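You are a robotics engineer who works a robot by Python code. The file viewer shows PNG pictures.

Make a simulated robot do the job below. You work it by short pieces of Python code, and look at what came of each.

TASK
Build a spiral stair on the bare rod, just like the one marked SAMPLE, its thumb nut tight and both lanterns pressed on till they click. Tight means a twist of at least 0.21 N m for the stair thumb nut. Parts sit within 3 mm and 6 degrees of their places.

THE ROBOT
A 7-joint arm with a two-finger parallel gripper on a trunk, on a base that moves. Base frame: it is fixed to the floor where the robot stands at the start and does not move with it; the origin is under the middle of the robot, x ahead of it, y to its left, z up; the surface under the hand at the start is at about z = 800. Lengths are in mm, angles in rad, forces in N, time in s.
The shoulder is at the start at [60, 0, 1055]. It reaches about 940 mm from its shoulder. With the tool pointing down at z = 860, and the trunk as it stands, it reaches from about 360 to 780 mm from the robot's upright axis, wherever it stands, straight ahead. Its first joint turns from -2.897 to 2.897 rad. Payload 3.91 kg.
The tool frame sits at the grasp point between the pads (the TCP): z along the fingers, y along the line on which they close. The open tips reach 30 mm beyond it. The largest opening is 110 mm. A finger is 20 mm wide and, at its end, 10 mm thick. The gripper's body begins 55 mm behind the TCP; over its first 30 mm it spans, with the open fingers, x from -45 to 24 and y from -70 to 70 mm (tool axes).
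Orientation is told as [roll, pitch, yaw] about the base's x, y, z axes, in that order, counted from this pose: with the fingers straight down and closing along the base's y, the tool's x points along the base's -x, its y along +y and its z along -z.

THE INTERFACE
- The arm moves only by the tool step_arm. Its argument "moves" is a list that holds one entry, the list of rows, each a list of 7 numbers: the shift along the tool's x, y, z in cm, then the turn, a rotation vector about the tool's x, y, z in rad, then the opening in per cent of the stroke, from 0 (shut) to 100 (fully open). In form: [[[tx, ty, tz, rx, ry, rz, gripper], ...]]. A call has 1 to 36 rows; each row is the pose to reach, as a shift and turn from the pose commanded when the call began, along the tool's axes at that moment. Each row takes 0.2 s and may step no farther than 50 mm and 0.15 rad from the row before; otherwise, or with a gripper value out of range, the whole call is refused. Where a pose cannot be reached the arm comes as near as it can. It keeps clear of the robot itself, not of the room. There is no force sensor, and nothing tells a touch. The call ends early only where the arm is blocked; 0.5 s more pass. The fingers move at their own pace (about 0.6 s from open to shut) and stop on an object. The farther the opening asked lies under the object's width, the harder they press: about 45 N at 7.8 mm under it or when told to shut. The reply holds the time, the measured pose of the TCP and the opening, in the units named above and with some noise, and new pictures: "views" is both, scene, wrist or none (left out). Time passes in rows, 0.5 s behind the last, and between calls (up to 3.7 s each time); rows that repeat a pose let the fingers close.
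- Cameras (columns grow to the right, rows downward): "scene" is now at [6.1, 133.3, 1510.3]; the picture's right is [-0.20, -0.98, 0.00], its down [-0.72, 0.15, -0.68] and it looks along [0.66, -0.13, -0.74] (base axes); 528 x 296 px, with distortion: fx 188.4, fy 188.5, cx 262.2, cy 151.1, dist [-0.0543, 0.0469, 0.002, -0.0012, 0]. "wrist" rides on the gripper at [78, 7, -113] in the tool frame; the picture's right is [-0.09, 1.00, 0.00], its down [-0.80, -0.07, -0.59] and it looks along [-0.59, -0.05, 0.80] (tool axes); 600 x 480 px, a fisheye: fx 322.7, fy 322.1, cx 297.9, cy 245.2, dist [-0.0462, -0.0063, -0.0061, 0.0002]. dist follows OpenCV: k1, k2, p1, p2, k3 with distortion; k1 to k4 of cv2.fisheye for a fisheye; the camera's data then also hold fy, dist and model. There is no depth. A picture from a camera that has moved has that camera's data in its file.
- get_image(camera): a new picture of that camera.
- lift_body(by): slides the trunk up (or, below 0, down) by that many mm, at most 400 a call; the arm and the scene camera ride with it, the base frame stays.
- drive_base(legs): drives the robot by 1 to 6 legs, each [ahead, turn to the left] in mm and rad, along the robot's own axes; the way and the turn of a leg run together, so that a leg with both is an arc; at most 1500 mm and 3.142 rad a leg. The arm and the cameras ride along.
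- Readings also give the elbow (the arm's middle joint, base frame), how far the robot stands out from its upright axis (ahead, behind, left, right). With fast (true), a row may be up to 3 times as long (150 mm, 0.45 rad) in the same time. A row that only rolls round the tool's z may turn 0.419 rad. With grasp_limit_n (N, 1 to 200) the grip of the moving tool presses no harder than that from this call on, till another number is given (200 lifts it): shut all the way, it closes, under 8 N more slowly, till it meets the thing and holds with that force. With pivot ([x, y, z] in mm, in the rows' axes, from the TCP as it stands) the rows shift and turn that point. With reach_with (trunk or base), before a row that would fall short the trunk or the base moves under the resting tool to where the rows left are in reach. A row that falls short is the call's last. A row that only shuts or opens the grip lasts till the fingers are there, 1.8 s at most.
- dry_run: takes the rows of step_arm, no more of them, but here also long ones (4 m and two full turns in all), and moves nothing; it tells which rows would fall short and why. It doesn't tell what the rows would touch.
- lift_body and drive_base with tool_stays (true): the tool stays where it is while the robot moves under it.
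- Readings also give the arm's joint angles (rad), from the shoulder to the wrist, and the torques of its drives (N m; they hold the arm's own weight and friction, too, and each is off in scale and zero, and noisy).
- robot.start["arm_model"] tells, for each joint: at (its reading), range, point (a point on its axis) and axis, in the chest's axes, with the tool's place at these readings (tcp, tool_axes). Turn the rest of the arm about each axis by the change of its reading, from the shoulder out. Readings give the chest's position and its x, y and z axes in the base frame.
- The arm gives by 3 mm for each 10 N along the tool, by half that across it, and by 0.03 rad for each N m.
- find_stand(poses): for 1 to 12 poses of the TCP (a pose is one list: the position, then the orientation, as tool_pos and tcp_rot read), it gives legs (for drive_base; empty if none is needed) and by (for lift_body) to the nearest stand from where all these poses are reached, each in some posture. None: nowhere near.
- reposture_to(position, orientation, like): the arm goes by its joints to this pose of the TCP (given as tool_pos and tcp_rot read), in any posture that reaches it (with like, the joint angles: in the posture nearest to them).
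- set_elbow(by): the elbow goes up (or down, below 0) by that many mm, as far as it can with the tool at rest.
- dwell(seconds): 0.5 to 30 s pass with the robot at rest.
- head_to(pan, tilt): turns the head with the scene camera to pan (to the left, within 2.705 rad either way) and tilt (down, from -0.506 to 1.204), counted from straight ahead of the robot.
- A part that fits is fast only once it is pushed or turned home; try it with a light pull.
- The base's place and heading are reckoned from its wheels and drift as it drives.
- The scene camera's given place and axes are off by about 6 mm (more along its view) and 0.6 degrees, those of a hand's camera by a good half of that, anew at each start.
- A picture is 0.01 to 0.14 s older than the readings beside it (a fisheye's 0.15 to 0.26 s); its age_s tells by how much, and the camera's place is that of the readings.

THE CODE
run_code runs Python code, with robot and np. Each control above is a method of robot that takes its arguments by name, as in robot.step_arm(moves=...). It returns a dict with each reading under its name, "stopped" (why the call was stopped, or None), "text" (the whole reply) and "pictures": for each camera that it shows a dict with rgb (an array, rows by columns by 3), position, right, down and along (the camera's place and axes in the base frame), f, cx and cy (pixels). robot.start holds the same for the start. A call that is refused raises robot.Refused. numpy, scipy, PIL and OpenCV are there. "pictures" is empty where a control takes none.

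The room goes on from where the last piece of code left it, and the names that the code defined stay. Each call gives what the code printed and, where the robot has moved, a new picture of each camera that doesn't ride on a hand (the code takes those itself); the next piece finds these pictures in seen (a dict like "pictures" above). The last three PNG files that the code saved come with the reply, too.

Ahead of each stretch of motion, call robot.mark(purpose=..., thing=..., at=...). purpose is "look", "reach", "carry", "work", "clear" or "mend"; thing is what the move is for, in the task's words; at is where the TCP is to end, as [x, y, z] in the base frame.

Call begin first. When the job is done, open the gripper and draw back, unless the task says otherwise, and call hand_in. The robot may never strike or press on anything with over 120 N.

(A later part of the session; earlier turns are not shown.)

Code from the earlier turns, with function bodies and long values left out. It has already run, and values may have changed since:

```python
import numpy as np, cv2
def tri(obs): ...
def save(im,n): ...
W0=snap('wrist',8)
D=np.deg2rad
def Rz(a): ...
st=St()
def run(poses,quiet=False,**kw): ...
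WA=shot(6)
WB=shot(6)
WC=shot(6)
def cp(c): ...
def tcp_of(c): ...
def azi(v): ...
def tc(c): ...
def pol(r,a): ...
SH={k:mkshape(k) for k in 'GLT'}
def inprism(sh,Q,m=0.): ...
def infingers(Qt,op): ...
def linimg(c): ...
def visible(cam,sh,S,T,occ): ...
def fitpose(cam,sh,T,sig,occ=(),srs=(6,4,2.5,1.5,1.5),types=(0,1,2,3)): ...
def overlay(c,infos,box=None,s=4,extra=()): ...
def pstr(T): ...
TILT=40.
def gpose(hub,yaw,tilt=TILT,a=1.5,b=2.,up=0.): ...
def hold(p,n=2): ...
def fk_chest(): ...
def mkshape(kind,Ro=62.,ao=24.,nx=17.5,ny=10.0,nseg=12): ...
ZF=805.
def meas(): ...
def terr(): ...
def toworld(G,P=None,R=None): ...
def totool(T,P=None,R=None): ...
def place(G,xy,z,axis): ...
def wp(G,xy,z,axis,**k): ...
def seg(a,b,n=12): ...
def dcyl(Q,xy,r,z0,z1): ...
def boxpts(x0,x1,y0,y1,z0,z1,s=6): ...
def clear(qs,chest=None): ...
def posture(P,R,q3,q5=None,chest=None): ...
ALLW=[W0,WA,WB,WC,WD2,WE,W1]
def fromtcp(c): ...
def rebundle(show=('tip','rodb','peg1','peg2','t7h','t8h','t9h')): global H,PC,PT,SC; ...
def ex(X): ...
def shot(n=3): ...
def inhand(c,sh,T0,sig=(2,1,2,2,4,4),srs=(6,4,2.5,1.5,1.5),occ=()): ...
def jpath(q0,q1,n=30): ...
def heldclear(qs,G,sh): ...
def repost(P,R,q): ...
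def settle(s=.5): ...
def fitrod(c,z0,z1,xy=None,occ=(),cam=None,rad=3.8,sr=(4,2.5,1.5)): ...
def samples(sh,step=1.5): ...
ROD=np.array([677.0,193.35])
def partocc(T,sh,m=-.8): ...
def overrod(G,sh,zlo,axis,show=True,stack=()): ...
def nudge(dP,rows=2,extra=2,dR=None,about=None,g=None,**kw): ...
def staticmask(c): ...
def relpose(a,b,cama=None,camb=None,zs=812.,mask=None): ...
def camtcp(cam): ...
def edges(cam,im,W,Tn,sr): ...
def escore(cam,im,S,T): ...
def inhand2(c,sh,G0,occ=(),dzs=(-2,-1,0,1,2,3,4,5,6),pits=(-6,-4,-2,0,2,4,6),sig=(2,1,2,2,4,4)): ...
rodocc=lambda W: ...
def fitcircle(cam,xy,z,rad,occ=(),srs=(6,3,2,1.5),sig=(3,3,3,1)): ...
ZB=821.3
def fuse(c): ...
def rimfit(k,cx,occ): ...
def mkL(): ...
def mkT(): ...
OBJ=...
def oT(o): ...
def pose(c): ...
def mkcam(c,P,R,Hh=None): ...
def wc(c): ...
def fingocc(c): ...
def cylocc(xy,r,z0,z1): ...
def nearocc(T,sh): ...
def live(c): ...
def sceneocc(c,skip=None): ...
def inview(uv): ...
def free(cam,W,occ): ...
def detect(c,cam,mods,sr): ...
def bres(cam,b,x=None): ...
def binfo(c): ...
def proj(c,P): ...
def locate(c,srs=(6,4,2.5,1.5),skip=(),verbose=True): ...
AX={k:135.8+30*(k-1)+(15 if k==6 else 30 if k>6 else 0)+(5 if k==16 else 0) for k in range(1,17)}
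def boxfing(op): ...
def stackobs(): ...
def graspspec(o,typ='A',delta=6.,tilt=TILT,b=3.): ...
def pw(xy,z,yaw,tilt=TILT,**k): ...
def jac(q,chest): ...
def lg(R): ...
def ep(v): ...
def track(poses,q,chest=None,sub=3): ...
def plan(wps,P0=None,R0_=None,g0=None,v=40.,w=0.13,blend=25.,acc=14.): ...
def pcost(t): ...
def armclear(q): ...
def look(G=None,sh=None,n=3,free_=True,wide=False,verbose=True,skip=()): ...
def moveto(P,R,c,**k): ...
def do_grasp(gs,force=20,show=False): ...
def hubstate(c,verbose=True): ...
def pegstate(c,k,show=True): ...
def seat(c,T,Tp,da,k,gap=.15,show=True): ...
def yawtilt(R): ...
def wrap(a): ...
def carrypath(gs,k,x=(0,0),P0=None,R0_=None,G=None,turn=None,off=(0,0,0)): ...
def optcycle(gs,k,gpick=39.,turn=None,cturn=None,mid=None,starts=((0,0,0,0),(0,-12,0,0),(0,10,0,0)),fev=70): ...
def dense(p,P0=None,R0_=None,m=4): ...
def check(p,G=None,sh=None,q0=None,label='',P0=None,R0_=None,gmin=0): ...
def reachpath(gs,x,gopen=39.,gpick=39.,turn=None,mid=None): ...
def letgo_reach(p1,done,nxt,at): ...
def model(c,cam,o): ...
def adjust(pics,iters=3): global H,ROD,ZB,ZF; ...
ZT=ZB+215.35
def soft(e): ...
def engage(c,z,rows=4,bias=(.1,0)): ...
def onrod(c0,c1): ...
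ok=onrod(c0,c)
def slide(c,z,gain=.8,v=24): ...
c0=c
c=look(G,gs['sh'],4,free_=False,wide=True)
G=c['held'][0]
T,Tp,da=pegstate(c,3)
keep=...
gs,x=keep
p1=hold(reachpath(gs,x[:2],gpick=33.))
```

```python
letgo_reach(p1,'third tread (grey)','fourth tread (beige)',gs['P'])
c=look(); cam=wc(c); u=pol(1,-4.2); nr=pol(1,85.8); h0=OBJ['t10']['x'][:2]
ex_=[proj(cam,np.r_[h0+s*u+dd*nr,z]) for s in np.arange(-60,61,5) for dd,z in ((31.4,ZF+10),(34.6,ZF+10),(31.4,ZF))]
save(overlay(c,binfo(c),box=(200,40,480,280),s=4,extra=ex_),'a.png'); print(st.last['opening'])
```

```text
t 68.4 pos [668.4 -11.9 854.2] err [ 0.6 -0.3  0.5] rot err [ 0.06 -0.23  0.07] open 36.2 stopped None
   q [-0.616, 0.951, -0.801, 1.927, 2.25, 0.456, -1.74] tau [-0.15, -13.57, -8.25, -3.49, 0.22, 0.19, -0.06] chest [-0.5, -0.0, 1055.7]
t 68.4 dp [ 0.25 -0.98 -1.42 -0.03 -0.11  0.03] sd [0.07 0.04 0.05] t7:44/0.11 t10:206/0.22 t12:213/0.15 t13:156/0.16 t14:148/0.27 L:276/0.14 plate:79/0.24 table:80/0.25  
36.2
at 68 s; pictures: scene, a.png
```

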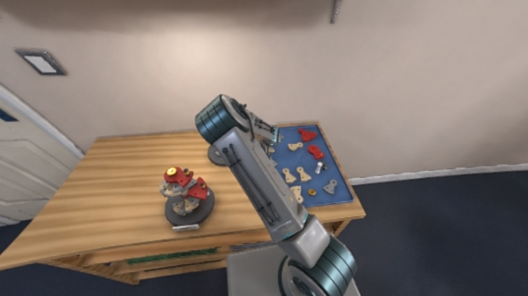

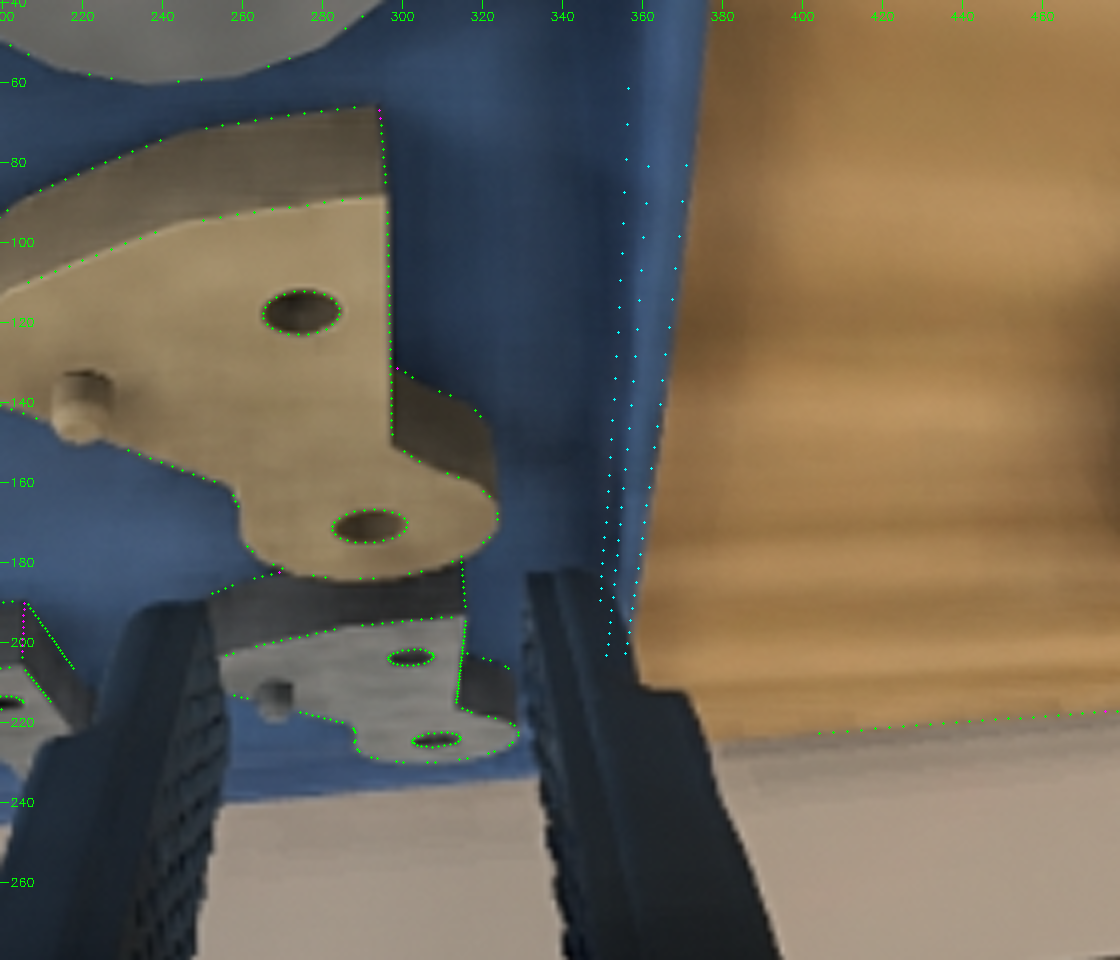

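```python
gs['shift']=np.r_[-.4*nr,0]; G=do_grasp(gs)
p2=hold(carrypath(gs,4,x[2:],G=G,off=np.array([.2,.7,.6]))); q=check(p2,G,gs['sh'],None,'carry')
assert min(st.chk['held-rod'])>=8 and min(st.chk['fing-rod'])>=8 and min(st.chk['held-stack'])>15
robot.mark(purpose='carry',thing='fourth tread (beige)',at=place(G,ROD,ZB+36,AX[4])[0].tolist())
run(p2); c=look(G,gs['sh'],4); G=c['held'][0]; T,f,n=hubstate(c)
```

```text
t 68.4 dp [ 0.25 -0.98 -1.42 -0.03 -0.11  0.03] sd [0.07 0.04 0.05] t7:44/0.12 t10:206/0.23 t12:213/0.16 t13:157/0.15 t14:148/0.27 L:276/0.15 plate:79/0.24 table:80/0.25  
t10 seen P [679.04 -13.04 804.14] axis 190.78 up [-0.08 -0.02] map [678.85 -12.99 804.27 190.72] 0.19 0.99 true-cmd [ 0.71 -1.36 -0.92]
opening 30.7
in hand [11.01  0.1  31.65] moved [-0.68  0.53  1.08 -0.24  0.6   0.61] fit 0.2 0.98
carry 15 rows; end q [-0.84  0.54 -0.8   1.71  1.11  0.57 -1.06] max step 0.24 ik err 0.6 limit margin 0.60 (j5) {}
     fing-rod . . . . . 98 77 56 37 21 19 16 12 12 12
     fing-tray -11 -3 21 54 88 . . . . . . . . . .
     held-rod . . . . . . 90 69 43 19 16 15 12 12 12
     held-tray -11 -5 19 51 86 . . . . . . . . . .
t 73.4 pos [ 665.2  188.9 1072. ] err [ 0.   0.7 -0.1] rot err [-0.22  0.16 -0.05] open 30.7 stopped None
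   q [-0.838, 0.536, -0.785, 1.712, 1.084, 0.564, -1.035] tau [-0.43, -11.77, -5.71, -6.5, 0.18, -0.29, -0.05] chest [-0.4, -0.1, 1055.4]
in hand [11.22  0.14 31.36] moved [ 0.32 -0.15  0.09  0.1  -0.14 -0.22] fit 0.19 0.9
t 73.4 dp [-0.04  1.92  0.43 -0.04  0.02 -0.04] sd [0.3  0.13 0.23] t13:56/0.21 plate:64/0.21 plate:144/0.18 table:249/0.22 table:39/0.09  
hub: ahead 0.09 (sd 0.29) left 1.27 (sd 0.09) z 1041.02 (tip +4.3) axis 225.46 up [0.16 0.41] true-cmd [0.09 2.15 0.34]
at 73 s; pictures: scene
```

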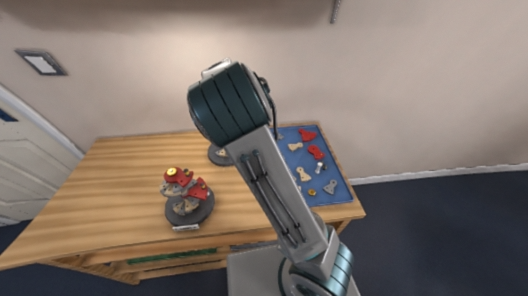

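```python
def engage(c,z,gain=.9,bias=(.1,0)):
    T,f,n=hubstate(c,False); e=np.r_[(ROD+bias[0]*f+bias[1]*n-T[0][:2])*gain,0]; h=T[0][2]-ZT; zs=np.r_[h-1,1.2,np.linspace(-2,z-ZT,max(2,int(np.ceil((ZT-z-2)/5))+1))]-.8*np.r_[0,.5,np.ones(max(2,int(np.ceil((ZT-z-2)/5))+1))]
    return run(hold([(st.P+e+[0,0,zz-h],st.R,st.g) for zz in zs],1),quiet=True)
c0=c; engage(c,ZT-15); c=look(G,gs['sh'],4,verbose=False); G=c['held'][0]; T,f,n=hubstate(c); ok=onrod(c0,c); print(ok)
save(overlay(c,[c['hi']],box=(230,160,350,250),s=6),'a.png')
```

```text
hub: ahead -0.15 (sd 0.25) left -0.13 (sd 0.09) z 1019.51 (tip -17.2) axis 225.83 up [0.43 0.32] true-cmd [ 0.06  1.69 -0.99]
held back by -1.33 slip [-0.04 -0.12 -0.08 -0.25 -0.1   0.32] tau [-0.2, -12.03, -5.25, -6.18, 0.19, -0.29, 0.0]
True
at 75 s; pictures: scene, a.png
```

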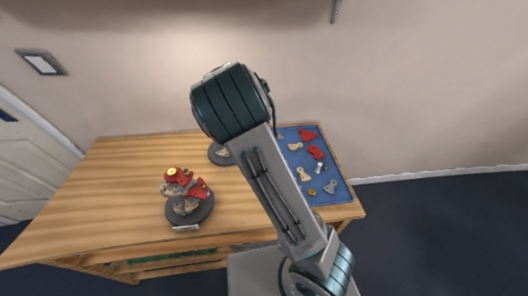

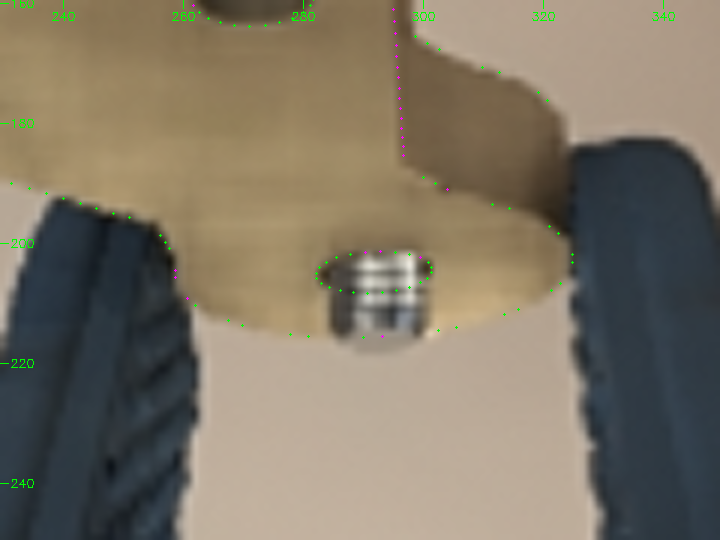

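```python
def slide(c,z,gain=.8,v=24):
    T,f,n=hubstate(c,False); e=np.r_[ROD+.1*f-T[0][:2],0]*gain; dz=z-T[0][2]; z1=ZT-25-T[0][2]
    w=[dict(P=st.P+e+[0,0,-1.5],v=3,b=.5)]+([dict(P=st.P+e+[0,0,z1],v=5,b=1)] if -3>z1>dz+1 else [])+[dict(P=st.P+e+[0,0,dz],v=v if z1>dz+1 else 5)]
    return run(hold(plan(w,v=v,acc=8),1),quiet=True)
c0=c; slide(c,ZB+36+27)
c=look(G,gs['sh'],4,free_=False,wide=True); G=c['held'][0]; T,Tp,da=pegstate(c,4); print(st.last['joint torques'],st.last['joint angles'])
```

```text
in hand [11.22  0.23 31.5 ] moved [-0.08  0.06 -0.03  0.19 -0.05  0.  ] fit 0.24 0.89
t 77.4 dp [ 0.94  0.82  1.11 -0.06  0.02 -0.  ] sd [0.09 0.07 0.08] t13:137/0.19 s1:76/0.13 plate:98/0.14 plate:36/0.20 s2:138/0.36 table:178/0.29 table:29/0.06 BAD ['s3']
hub: ahead -0.03 (sd 0.10) left -0.42 (sd 0.04) z 884.13 (tip -152.6) axis 225.84 up [0.35 0.48] true-cmd [ 0.09  1.28 -1.21]
below P [675.26 193.34 845.08] axis 196.22 up [-1.01 -0.6 ] 0.28 0.86 160 [0.13 0.19 0.19 0.23 0.19 0.2 ] | peg-hole: turn 0.28 deg, radial 0.99, gap 27.1 nominal turn -0.04
[-0.32, -14.17, -4.82, -5.22, 0.2, 0.06, -0.03] [-0.618, 0.726, -0.48, 1.826, 1.763, 0.38, -1.752]
at 77 s; pictures: scene, a.png
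```

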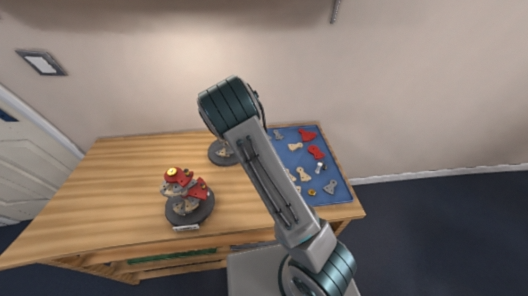

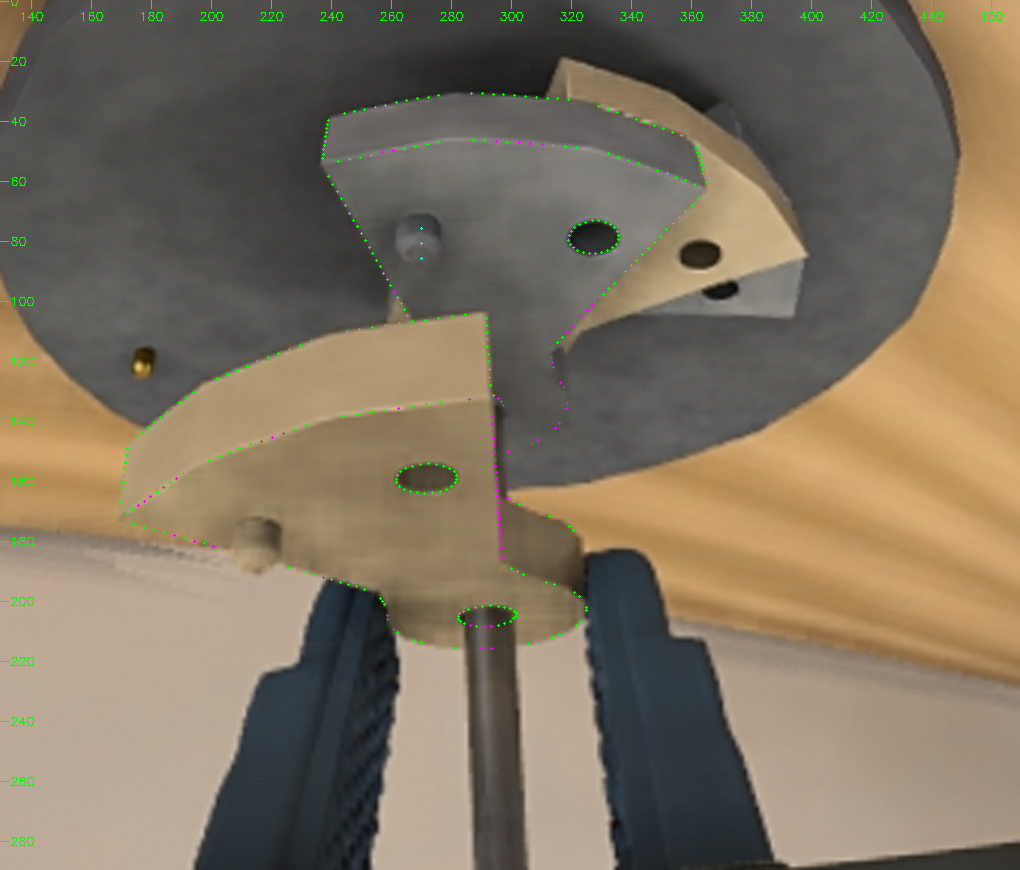

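```python
def oT(o):
    x=OBJ[o]['x']; return x[:3].copy(),ep(np.r_[-D(OBJ[o]['up'][1]),D(OBJ[o]['up'][0]),0])@Rz(D(x[3])) if 'up' in OBJ[o] else Rz(D(x[3]))
def look(G=None,sh=None,n=3,free_=True,wide=False,verbose=True,skip=()):
    c=shot(n); c['free']=free_
    if G is not None:
        if wide: G,i=inhand2(c,sh,G,dzs=(-1,0,1,2,3,4,5),pits=(-4,-2,0,2,4))
        else: G,i=inhand(c,sh,G,srs=(5,3,2,1.5))
        if i['inl']<.75 and not wide: G,i=inhand2(c,sh,G)
        c['held']=(G,sh); c['hi']=i
        if verbose: print('in hand',G[0].round(2),'moved',i['x'].round(2),'fit',i['mad'],i['inl'])
    locate(c,verbose=verbose,skip=tuple(skip)+tuple(o for o in OBJ if 'lev' in OBJ[o])); return c
def fitstack(c,ks,verbose=False):
    out={}
    for k in ks:
        o='s%d'%k
        if o not in OBJ: continue
        try:
            T0=oT(o); Tp,i=fitpose(wc(c),SH[OBJ[o]['sh']],T0,[.6,.6,.8,1.5,1.5,1.5],sceneocc(c,o),srs=(5,3,2,1.5))
        except Exception as e: continue
        out[k]=(Tp,i)
        if i['n']>60 and i['inl']>.8: OBJ[o]['x']=np.r_[Tp[0],azi(Tp[1][:,0])%360]; OBJ[o]['up']=np.rad2deg(Tp[1][:2,2])
        if verbose: print(o,pstr(Tp),'dz %.2f dang %.2f'%(Tp[0][2]-ZB-12*(k-1),wrap(azi(Tp[1][:,0])-AX[k])),i['n'],i['inl'])
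    return out
def pegstate(c,k,show=True):
    T,f,n=hubstate(c); sh=c['held'][1]; fs=fitstack(c,range(k-1,max(0,k-4),-1),True); Tp,i=fs[k-1]; sp=SH[OBJ['s%d'%(k-1)]['sh']]
    pg=Tp[0]+Tp[1]@np.r_[sp['peg'],15]; hl=T[0]+T[1]@np.r_[sh['holes'][1][0],0]; da=wrap(azi(pg[:2]-T[0][:2])-azi(hl[:2]-T[0][:2])); c['rad']=np.linalg.norm(pg[:2]-T[0][:2])-46; c['pg']=pg
    print('peg-hole: turn %.2f deg, radial %.2f, gap %.1f'%(da,c['rad'],T[0][2]-Tp[0][2]-12),'nominal turn %.2f'%wrap(AX[k]-azi(T[1][:,0])),'peg base z %.2f'%(pg[2]-3-ZB-12*(k-1)))
    if show: save(overlay(c,[v[1] for v in fs.values()]+[c['hi']],box=(130,0,470,290),s=3,extra=[proj(wc(c),pg+Tp[1][:,2]*z) for z in (-3,0,3)]),'a.png')
    return T,Tp,da
for k in ALLW:
    if k.get('B'): k['B']=[b for b in k['B'] if 'lev' not in OBJ[b['o']]]
locate(c,skip=('s1','s2','s3')); T,Tp,da=pegstate(c,4)
```

```text
t 77.4 dp [ 0.75  0.74  1.09 -0.05  0.    0.02] sd [0.18 0.09 0.11] t13:137/0.16 plate:100/0.20 plate:36/0.21 table:177/0.28 table:29/0.08  
hub: ahead -0.22 (sd 0.18) left -0.40 (sd 0.05) z 884.11 (tip -152.6) axis 225.86 up [0.33 0.47] true-cmd [-0.1   1.2  -1.23]
s3 P [675.39 193.79 846.41] axis 196.58 up [-2.52 -2.09] dz 1.03 dang 0.78 167 0.95
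s2 P [675.33 193.99 834.11] axis 166.63 up [-1.42 -1.79] dz 0.73 dang 0.83 137 0.91
s1 P [675.46 193.93 821.16] axis 135.66 up [-0.55 -0.38] dz -0.23 dang -0.14 78 0.96
peg-hole: turn 0.45 deg, radial 0.99, gap 25.7 nominal turn -0.06 peg base z -1.60
at 77 s; pictures: a.png
```

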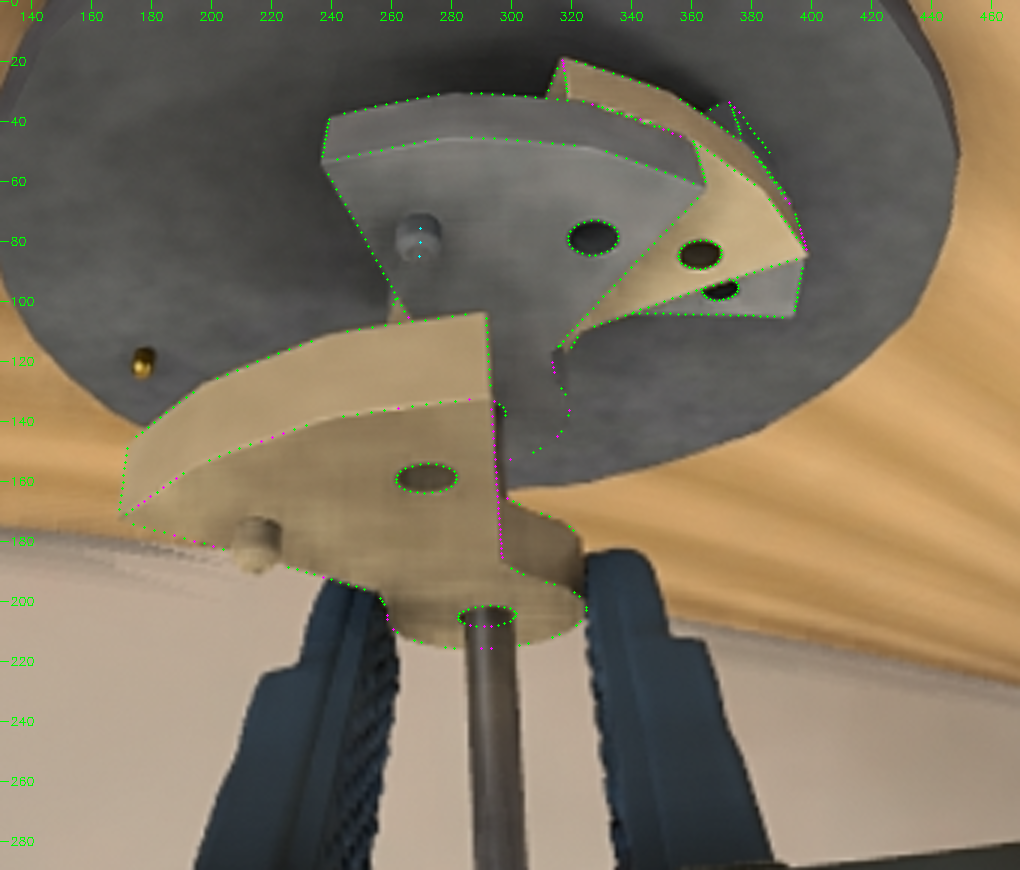

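```python
def seat(c,T,Tp,da,k,gap=0.,show=True):
    G,sh=c['held']; nom=wrap(AX[k]-azi(T[1][:,0])); turn=da+np.clip(nom-da,-.6,.6); turn=0 if abs(turn)<.25 else turn
    Q=Rz(D(turn)); P1=T[0]+Q@(st.P-T[0])+np.r_[(ROD-T[0][:2])*.5,0]; R1=Q@st.R; zn=ZB+12*(k-1); dz=zn+gap-T[0][2]
    run(hold(plan([dict(P=P1+[0,0,min(dz+9,0)],R=R1,v=14,b=2),dict(P=P1+[0,0,dz],v=4.5)],acc=8),1),quiet=True)
    c2=look(G,sh,3,free_=False,verbose=False); T2,f,n=hubstate(c2,False); i=c2['hi']; mv=np.r_[G[1].T@(c2['held'][0][0]-G[0]),np.rad2deg(lg(G[1].T@c2['held'][0][1]))]
    print('seated (turned %.2f)'%turn,pstr(T2),'gap %.2f'%(T2[0][2]-zn),'moved in hand',mv.round(2),i['inl'],'tau',st.last['joint torques'])
    fs=fitstack(c2,[k-1],True)
    if show: save(overlay(c2,[i]+[v[1] for v in fs.values()],box=(130,30,470,290),s=3),'b.png')
    OBJ['s%d'%k]=dict(sh=sh['kind'],x=np.r_[T2[0][:2],zn,azi(T2[1][:,0])%360],tray=False,t0=st.last['t']+.1,t1=1e9,lev=k-1)
    assert T2[0][2]-zn<1.6 and abs(mv[4])<2 and abs(mv[3])<2
    return c2
c2=seat(c,T,Tp,da,4)
def graspspec(o,typ='A',delta=6.,tilt=TILT,b=3.5,a=None):
    T=oT(o); yaw=OBJ[o]['x'][3]+(180 if typ=='A' else 0)+delta; a=(-.7 if typ=='A' else 1.5) if a is None else a
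    P,R=gpose(T[0],yaw,tilt,a,b); return dict(o=o,yaw=yaw,tilt=tilt,a=a,b=b,P=P,R=R,G=totool(T,P,R),sh=SH[OBJ[o]['sh']])
gs=graspspec('t7',delta=-18); x=optcycle(gs,5); p1=hold(reachpath(gs,x[:2],gpick=33.)); q=check(p1,label='reach')
```

```text
seated (turned 0.00) P [675.94 193.6  859.1 ] axis 225.81 up [0.23 0.39] gap 1.72 moved in hand [-0.03  0.02  0.05 -0.06  0.09 -0.03] 0.87 tau [-0.09, -11.91, -4.41, -4.22, 0.12, 0.09, -0.06]
s3 P [675.59 193.62 846.4 ] axis 196.27 up [-2.44 -1.65] dz 1.02 dang 0.47 124 0.95
Traceback (most recent call last):
  File "code76", line 13, in <module>
    c2=seat(c,T,Tp,da,4)
  File "code76", line 11, in seat
    assert T2[0][2]-zn<1.6 and abs(mv[4])<2 and abs(mv[3])<2
           ^^^^^^^^^^^^^^^^^^^^^^^^^^^^^^^^^^^^^^^^^^^^^^^^^
AssertionError
at 79 s; pictures: scene, b.png
```

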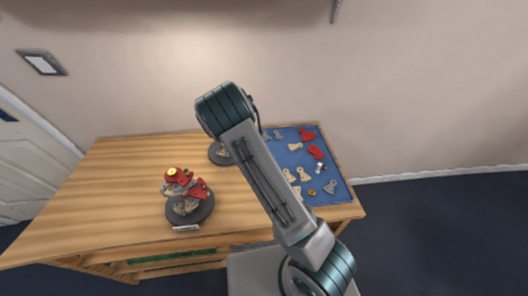

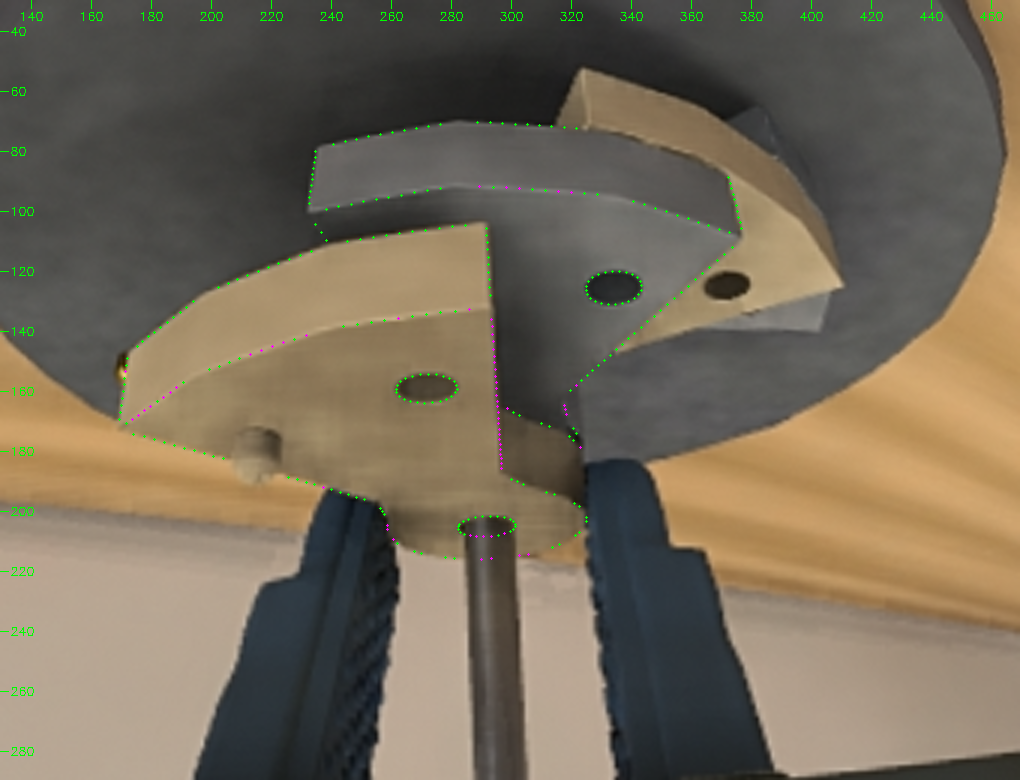

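```python
robot.mark(purpose='work',thing='fourth tread (beige)',at=(st.P-[0,0,2]).tolist())
del OBJ['s4']
nudge([0,0,-2.0],rows=2,extra=1)
c2=look(G,gs['sh'],3,free_=False); T2,f,n=hubstate(c2); fs=fitstack(c2,[3,2],True); print('gap',T2[0][2]-ZB-36)
save(overlay(c2,[c2['hi']]+[v[1] for v in fs.values()],box=(130,30,470,290),s=3),'b.png')
```

```text
t 79.3 pos [666.  186.8 890.3] err [ 0.1 -0.8  2.2] rot err [-0.17  0.05 -0.05] open 30.7 stopped None
   q [-0.623, 0.782, -0.487, 1.827, 1.906, 0.407, -1.876] tau [-0.33, -12.35, -4.7, -3.77, 0.13, 0.02, -0.08] chest [-1.1, 1.0, 1055.8]
in hand [11.14  0.19 31.51] moved [-0.04  0.06  0.04 -0.15  0.05 -0.06] fit 0.22 0.87
t 79.3 dp [ 0.25  1.35  0.19 -0.07 -0.01  0.01] sd [0.14 0.08 0.1 ] t13:85/0.24 plate:99/0.19 plate:36/0.22 table:166/0.34 table:28/0.08  
hub: ahead -0.02 (sd 0.14) left -0.51 (sd 0.05) z 858.74 (tip -178.0) axis 225.80 up [0.27 0.29] true-cmd [-0.02  0.95  2.06]
s3 P [675.67 193.76 846.09] axis 196.15 up [-2.22 -1.58] dz 0.71 dang 0.35 125 0.94
s2 P [675.46 194.04 834.  ] axis 166.39 up [-1.61 -1.9 ] dz 0.62 dang 0.59 133 0.94
gap 1.3614730976603369
at 79 s; pictures: scene, b.png
```

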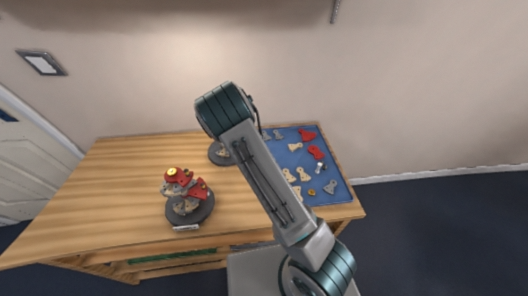

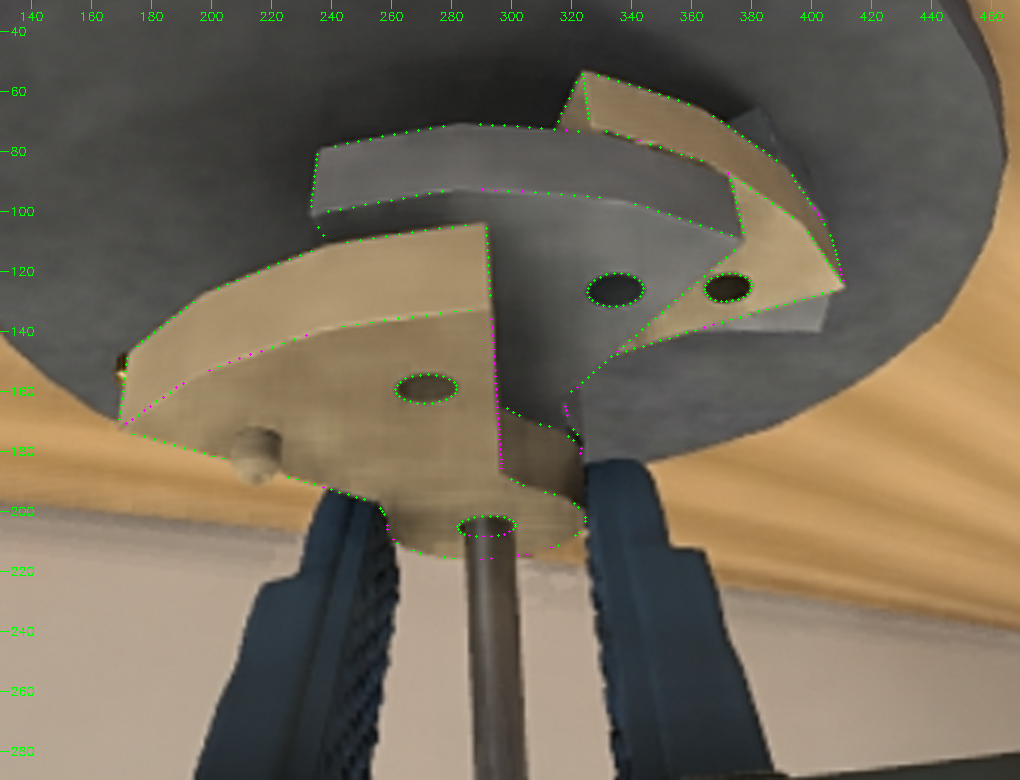

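```python
OBJ['s4']=dict(sh='G',x=np.r_[T2[0][:2],ZB+36.8,225.9],tray=False,t0=st.last['t']+.1,t1=1e9,lev=3,up=np.array([-2.2,-2.5]))
def graspspec(o,typ='A',delta=6.,tilt=TILT,b=3.5,a=None):
    T=oT(o); yaw=OBJ[o]['x'][3]+(180 if typ=='A' else 0)+delta; a=(-.7 if typ=='A' else 1.5) if a is None else a
    P,R=gpose(T[0],yaw,tilt,a,b); return dict(o=o,yaw=yaw,tilt=tilt,a=a,b=b,P=P,R=R,G=totool(T,P,R),sh=SH[OBJ[o]['sh']])
gs=graspspec('t7',delta=-18); gs['shift']=np.r_[-.4*nr,0]; x=optcycle(gs,5); p1=hold(reachpath(gs,x[:2],gpick=33.)); q=check(p1,label='reach')
assert min(st.chk['fing-rod'])>=12
letgo_reach(p1,'fourth tread (beige)','fifth tread (grey)',gs['P'])
G=do_grasp(gs); fitstack(ALLW[-2],[4,3],True)
p2=hold(carrypath(gs,5,x[2:],G=G,off=np.array([0,1.,.3]))); q=check(p2,G,gs['sh'],None,'carry')
```

```text
cost 0.62 x [-3.  0.  2. -0.] [-0.71  0.84 -0.81  2.24  2.55  0.55 -2.08] [-0.54  0.58 -0.6   1.56  1.16  0.95 -1.58] [-0.44  0.82 -0.43  1.67  1.49  0.79 -1.99] sample 140
reach 16 rows; end q [-0.71  0.84 -0.81  2.24  2.55  0.55 -2.08] max step 0.15 ik err 0.3 limit margin 0.31 (j5) {'wrist-rod': (44, 0)}
     fing-rod 16 16 16 17 28 41 55 76 . . . . . . . .
     fing-stack 0 0 -1 4 22 32 32 34 48 74 89 97 94 92 92 92
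     fing-tray 43 43 47 58 75 85 79 70 58 45 34 22 8 2 2 2
     body-rod 8 9 16 30 49 67 83 . . . . . . . . .
t 83.0 pos [574.2  -7.3 855.6] err [-0.6 -2.7  1.4] rot err [ 0.09 -0.    0.38] open 36.6 stopped None
   q [-0.717, 0.843, -0.822, 2.243, 2.534, 0.559, -2.066] tau [-0.31, -11.53, -7.23, -2.84, 0.18, 0.46, -0.04] chest [-0.8, 1.0, 1055.4]
t 83.0 dp [ 0.06 -1.64 -0.95 -0.04  0.01 -0.02] sd [0.06 0.05 0.05] t4:43/0.12 t5:63/0.10 t7:206/0.28 t12:242/0.17 t13:205/0.23 t14:47/0.30 L:284/0.21 T:187/0.13 plate:96/0.20 table:25/0.46  
t7 seen P [585.96  -6.02 804.06] axis 190.89 up [-0.06 -0.01] map [585.65  -5.98 804.3  190.76] 0.2 0.97 true-cmd [-0.52 -2.94 -0.34]
opening 30.7
in hand [13.27  0.3  32.02] moved [ 0.49 -0.06 -0.15  0.09  0.16  1.91] fit 0.22 0.99
s4 P [675.93 193.72 858.25] axis 226.23 up [-1.86 -2.23] dz 0.87 dang 0.43 157 0.92
s3 P [675.48 193.66 846.08] axis 196.22 up [-1.78 -1.83] dz 0.69 dang 0.42 119 0.84
carry 17 rows; end q [-0.58  0.58 -0.63  1.57  1.17  0.94 -1.55] max step 0.23 ik err 0.7 limit margin 0.30 (j5) {}
     fing-rod . . . . . . . 92 75 63 48 30 22 17 13 13 13
     fing-tray -11 -4 18 45 70 95 . . . . . . . . . . .
     held-rod . . . . . . . . 84 65 41 18 16 15 11 11 11
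     held-tray -11 -8 14 41 66 91 . . . . . . . . . . .
at 85 s; pictures: scene
```

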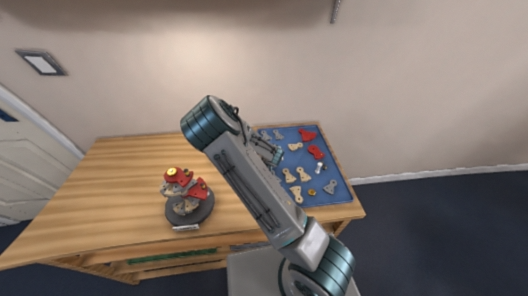

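```python
def thread(G,sh,depth=15,lim=3.):
    c0=look(G,sh,4); G=c0['held'][0]; T,f,n=hubstate(c0)
    assert np.linalg.norm(T[0][:2]-ROD)<lim and c0['hi']['inl']>.75 and T[0][2]>ZT+1.5
    engage(c0,ZT-depth); c=look(G,sh,4,verbose=False); G=c['held'][0]; T,f,n=hubstate(c); ok=onrod(c0,c)
    save(overlay(c,[c['hi']],box=(230,150,350,250),s=4),'t.png')
    if not ok: print('NOT ON?')
    return c,G,ok
def onrod(c0,c1):
    dz=(pose(c1)[0]-c1['cmd'][0])[2]-(pose(c0)[0]-c0['cmd'][0])[2]; mv=np.r_[c0['held'][0][1].T@(c1['held'][0][0]-c0['held'][0][0]),np.rad2deg(lg(c0['held'][0][1].T@c1['held'][0][1]))]
    print('held back by %.2f'%dz,'slip',mv.round(2),'tau',st.last['joint torques']); return dz<2.5 and abs(mv[2])<.6 and abs(mv[4])<1.2
robot.mark(purpose='carry',thing='fifth tread (grey)',at=place(G,ROD,ZB+48,AX[5])[0].tolist())
run(p2); c,G,ok=thread(G,gs['sh'])
if ok:
    slide(c,ZB+48+26); c=look(G,gs['sh'],4,free_=False,wide=True); G=c['held'][0]; T,Tp,da=pegstate(c,5); print(st.last['joint torques'])
```

```text
t 88.3 pos [ 669.9  183.8 1075.4] err [-0.3 -0.6  1.4] rot err [ 0.16 -0.29 -0.  ] open 30.7 stopped None
   q [-0.557, 0.572, -0.602, 1.576, 1.155, 0.92, -1.548] tau [-0.59, -12.55, -3.77, -6.51, 0.53, -0.03, -0.02] chest [-0.7, 1.0, 1055.5]
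in hand [13.35  0.32 31.85] moved [ 0.16 -0.08  0.09  0.12 -0.15 -0.32] fit 0.15 0.98
t 88.3 dp [-0.45  1.69  0.49 -0.01  0.02  0.09] sd [0.23 0.24 0.37] plate:61/0.11 plate:134/0.13 splate:41/0.29 table:150/0.19 table:66/0.10  
hub: ahead 0.08 (sd 0.31) left 0.31 (sd 0.09) z 1042.25 (tip +5.5) axis 255.51 up [-0.3   0.09] true-cmd [-0.21  1.32  1.2 ]
hub: ahead 0.68 (sd 0.30) left 0.46 (sd 0.10) z 1021.55 (tip -15.2) axis 255.45 up [-0.3   0.08] true-cmd [-0.41  1.97  1.91]
held back by 0.71 slip [-0.11  0.16 -0.09  0.03  0.02 -0.05] tau [-0.44, -13.58, -4.26, -6.27, 0.43, 0.11, -0.03]
in hand [ 9.86  0.28 27.74] moved [ 0.08 -0.08  5.48 -1.67 -1.69 -0.51] fit 0.22 0.88
t 92.3 dp [ 0.07  1.37  0.17 -0.01 -0.1   0.03] sd [0.15 0.17 0.11] plate:96/0.16 plate:32/0.15 splate:52/0.27 table:69/0.13 table:62/0.08  
hub: ahead -0.43 (sd 0.21) left 0.37 (sd 0.05) z 899.53 (tip -137.2) axis 254.90 up [1.61 1.27] true-cmd [-0.95  1.65  0.57]
s4 P [676.13 193.82 858.1 ] axis 226.41 up [-2.63 -1.67] dz 0.72 dang 0.61 168 0.95
s3 P [675.34 193.57 846.28] axis 196.89 up [-1.39 -0.83] dz 0.90 dang 1.09 137 0.95
s2 P [675.71 193.98 833.98] axis 166.66 up [-1.12 -1.84] dz 0.60 dang 0.86 78 0.96
peg-hole: turn 2.07 deg, radial 0.30, gap 29.4 nominal turn 0.90 peg base z -1.49
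[-0.23, -14.47, -3.63, -5.46, 0.37, 0.46, -0.11]
at 92 s; pictures: scene, t.png, a.png
```

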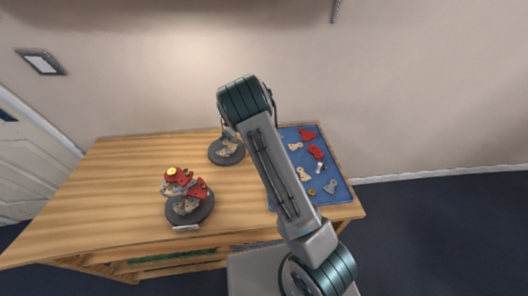

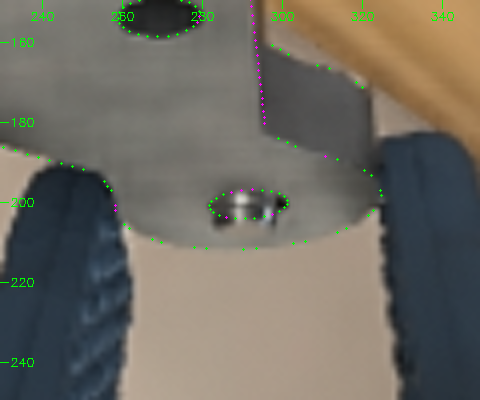

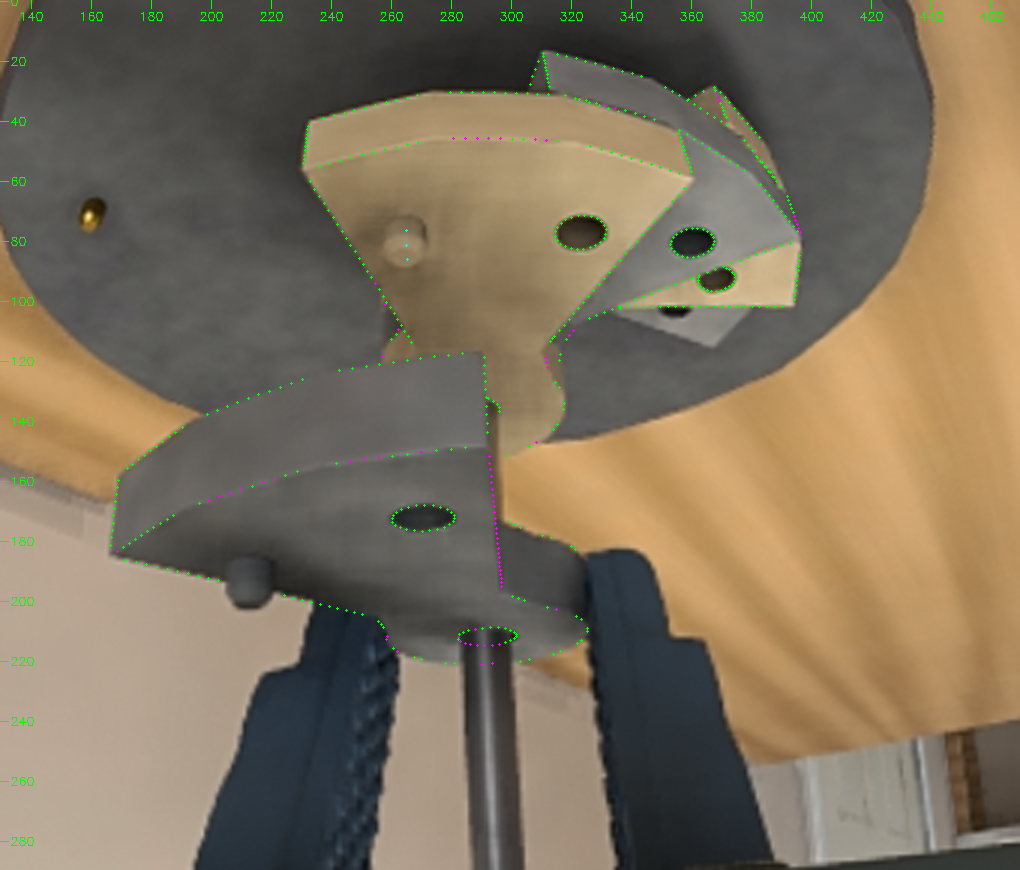

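```python
def seat(c,T,Tp,da,k,show=True,kt=.9):
    G,sh=c['held']; axp=azi(Tp[1][:,0])+AX[k]-AX[k-1]; ax=axp+np.clip(wrap(AX[k]-axp),-.5,.5); up=Tp[1][:2,2]*kt
    Rt=ep(np.r_[-up[1],up[0],0])@Rz(D(ax)); b=(G[1].T@(np.array([10,0,30.])-G[0]))[2]; gap=max(.1,.4-b)
    top=Tp[0]+Tp[1]@[0,0,12]; Pt=np.r_[ROD+.5*(top[:2]+up*6-ROD)-up*6,top[2]+gap]
    R=Rt@G[1].T; w=moveto(Pt-R@G[0],R,c); h=T[0][2]-Pt[2]
    run(hold(plan([dict(P=w['P']+[0,0,min(9,h*.7)],R=w['R'],v=14,b=2),dict(P=w['P'],v=4.5)],acc=8),1),quiet=True)
    c2=look(G,sh,3,free_=False,verbose=False); T2,f,n=hubstate(c2,False); i=c2['hi']; mv=np.r_[G[1].T@(c2['held'][0][0]-G[0]),np.rad2deg(lg(G[1].T@c2['held'][0][1]))]
    fs=fitstack(c2,[k-1],True); Tq=fs[k-1][0] if k-1 in fs and fs[k-1][1]['n']>60 and fs[k-1][1]['inl']>.8 else Tp
    pg=Tq[0]+Tq[1]@np.r_[SH[OBJ['s%d'%(k-1)]['sh']]['peg'],12]; hl=T2[0]+T2[1]@np.r_[sh['holes'][1][0],0]
    print('seated (b %.1f)'%b,pstr(T2),'gap at hub %.2f, hole-peg'%(T2[0][2]-Tq[0][2]-12),(hl-pg).round(2),'moved in hand',mv.round(2),i['inl'],'tau',st.last['joint torques'])
    if show: save(overlay(c2,[i]+[v[1] for v in fs.values()],box=(130,30,470,290),s=3),'b.png')
    OBJ['s%d'%k]=dict(sh=sh['kind'],x=np.r_[T2[0][:2],top[2]+.1,azi(T2[1][:,0])%360],tray=False,t0=st.last['t']+.1,t1=1e9,lev=k-1,up=np.rad2deg(Tp[1][:2,2]))
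    c2['good']=(hl-pg)[2]<gap+2.2 and np.linalg.norm((hl-pg)[:2])<1.6 and abs(mv[4])<2 and abs(mv[3])<2; print('good' if c2['good'] else 'CHECK')
    return c2
c2=seat(c,T,Tp,da,5)
```

```text
s4 P [675.82 193.92 858.45] axis 226.95 up [-2.15 -3.71] dz 1.07 dang 1.15 130 0.98
seated (b -1.8) P [676.03 193.68 872.84] axis 256.27 up [-2.11 -1.41] gap at hub 2.39, hole-peg [0.1  0.73 4.06] moved in hand [-0.15 -0.03 -0.   -0.11  0.06  0.28] 0.89 tau [0.16, -13.87, -3.02, -4.29, 0.32, 0.5, -0.13]
good
at 94 s; pictures: scene, b.png
```

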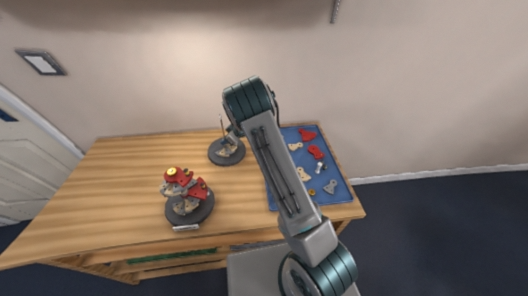

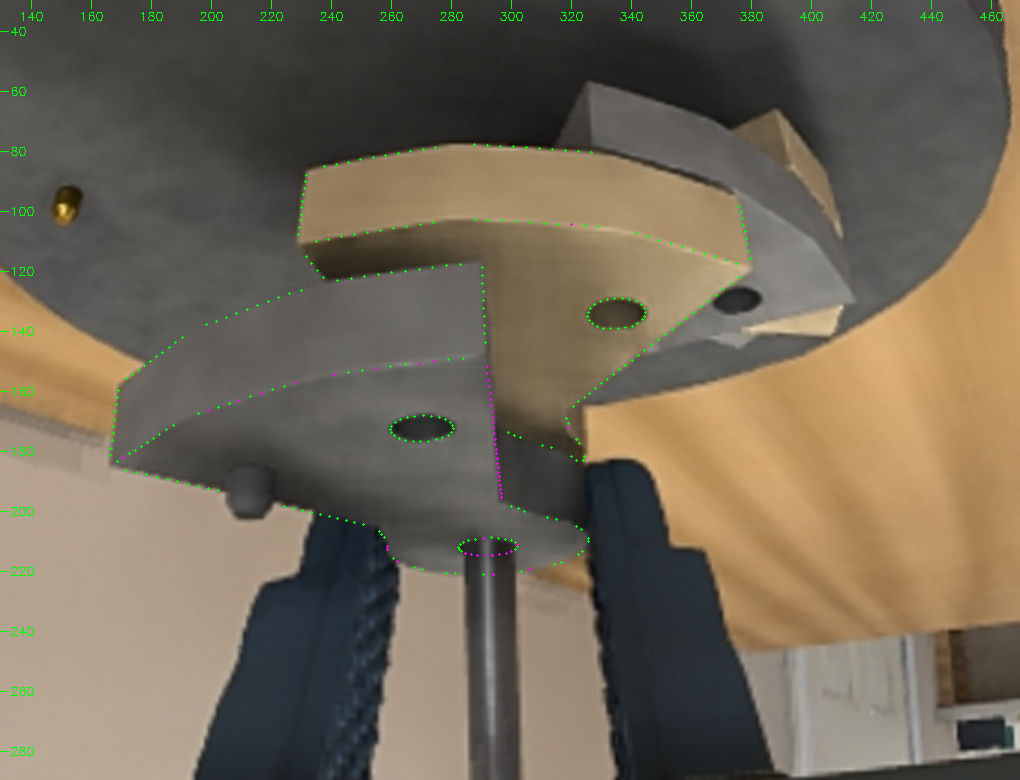

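```python
def backoff(done,gopen=39.,dist=48,upz=48):
    y0,t0=yawtilt(st.R); w=dict(P=st.P+np.r_[-pol(dist,y0),upz])
    robot.mark(purpose='clear',thing=done,at=w['P'].tolist())
    run([(st.P,st.R,gopen)]+hold(plan([w],g0=gopen,v=28),1),quiet=True)
backoff('fifth tread (grey)')
c=look(); fs=fitstack(c,[5,4,3,2,1],True)
save(overlay(c,[v[1] for v in fs.values()],box=(130,0,470,260),s=3),'a.png')
def side(c,xy,z0,z1,hw=20,s=10,cam=None):
    cam=wc(c) if cam is None else cam; d=np.array(xy)-cam['position'][:2]; d/=np.linalg.norm(d); n=np.array([d[1],-d[0]])
    Y,Z=np.meshgrid(-hw+(np.arange(2*hw*s)+.5)/s,z1-(np.arange(int((z1-z0)*s))+.5)/s); uv=proj(cam,np.stack([xy[0]+Y*n[0],xy[1]+Y*n[1],Z],-1)).astype(np.float32)
    im=cv2.remap(c['rgb'],uv[...,0],uv[...,1],cv2.INTER_CUBIC)
    for z in np.arange(np.ceil(z0/5)*5,z1,5):
        for y in range(-hw+5,hw,5): cv2.circle(im,(int((y+hw)*s),int((z1-z)*s)),1,(0,255,0),-1)
        cv2.putText(im,str(int(z)),(2,int((z1-z)*s)+4),0,.4,(0,255,0),1)
    return im
SC0=OBJ['splate']['x'][:2].copy()
ps,_=tri([(wc(WB),[247.5,42]),(wc(WC),[480.5,109.5]),(wc(W0),[541.5,132.5])]); print(ps,_,np.linalg.norm(ps[:2]-SC0),azi(ps[:2]-SC0))
l1,_=tri([(wc(WB),[271.3,150.3]),(wc(WC),[517,174.8])]); print(l1,np.linalg.norm(l1[:2]-SC0),azi(l1[:2]-SC0))
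l2,_=tri([(wc(WA),[565.3,209.7]),(wc(WC),[545.5,274])]); print(l2,np.linalg.norm(l2[:2]-SC0),azi(l2[:2]-SC0))
save(np.hstack([side(WB,ps[:2],812,892),side(WB,l1[:2],870,950),side(WA,SC0,985,1065,hw=25)]),'b.png')
save(np.hstack([side(WB,SC0,990,1050,hw=25),side(WC,SC0,990,1050,hw=25)]),'c.png')
```

```text
t 95.8 dp [-0.73  2.62 -1.48  0.04 -0.12  0.04] sd [0.14 0.16 0.17] plate:122/0.17 plate:92/0.19 splate:60/0.40 table:150/0.15 table:54/0.08  
s5 P [675.85 193.53 870.63] axis 256.74 up [-1.73 -2.9 ] dz 1.25 dang 0.94 166 0.98
s4 P [675.68 193.8  858.62] axis 226.85 up [-2.39 -2.4 ] dz 1.24 dang 1.05 124 0.97
s3 P [675.07 193.44 846.19] axis 196.96 up [-1.13 -1.6 ] dz 0.81 dang 1.16 137 0.91
s2 P [675.68 193.9  834.06] axis 166.61 up [-1.41 -2.2 ] dz 0.68 dang 0.81 65 0.97
s1 P [676.54 193.66 821.27] axis 137.48 up [-0.1  -0.88] dz -0.11 dang 1.68 25 0.96
[427.89364175 292.0744942  825.64240042] [array([ 1.19, -0.66]), array([0.02, 0.02]), array([0.11, 0.66])] 74.04608385335058 -73.0190971161317
[413.97826333 287.81757006 929.71691368] 75.46961893772401 -84.13641658881218
[ 390.73971092  311.16584539 1050.73306751] 54.00708297452382 -106.71002473983366
at 96 s; pictures: scene, a.png, b.png, c.png
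```

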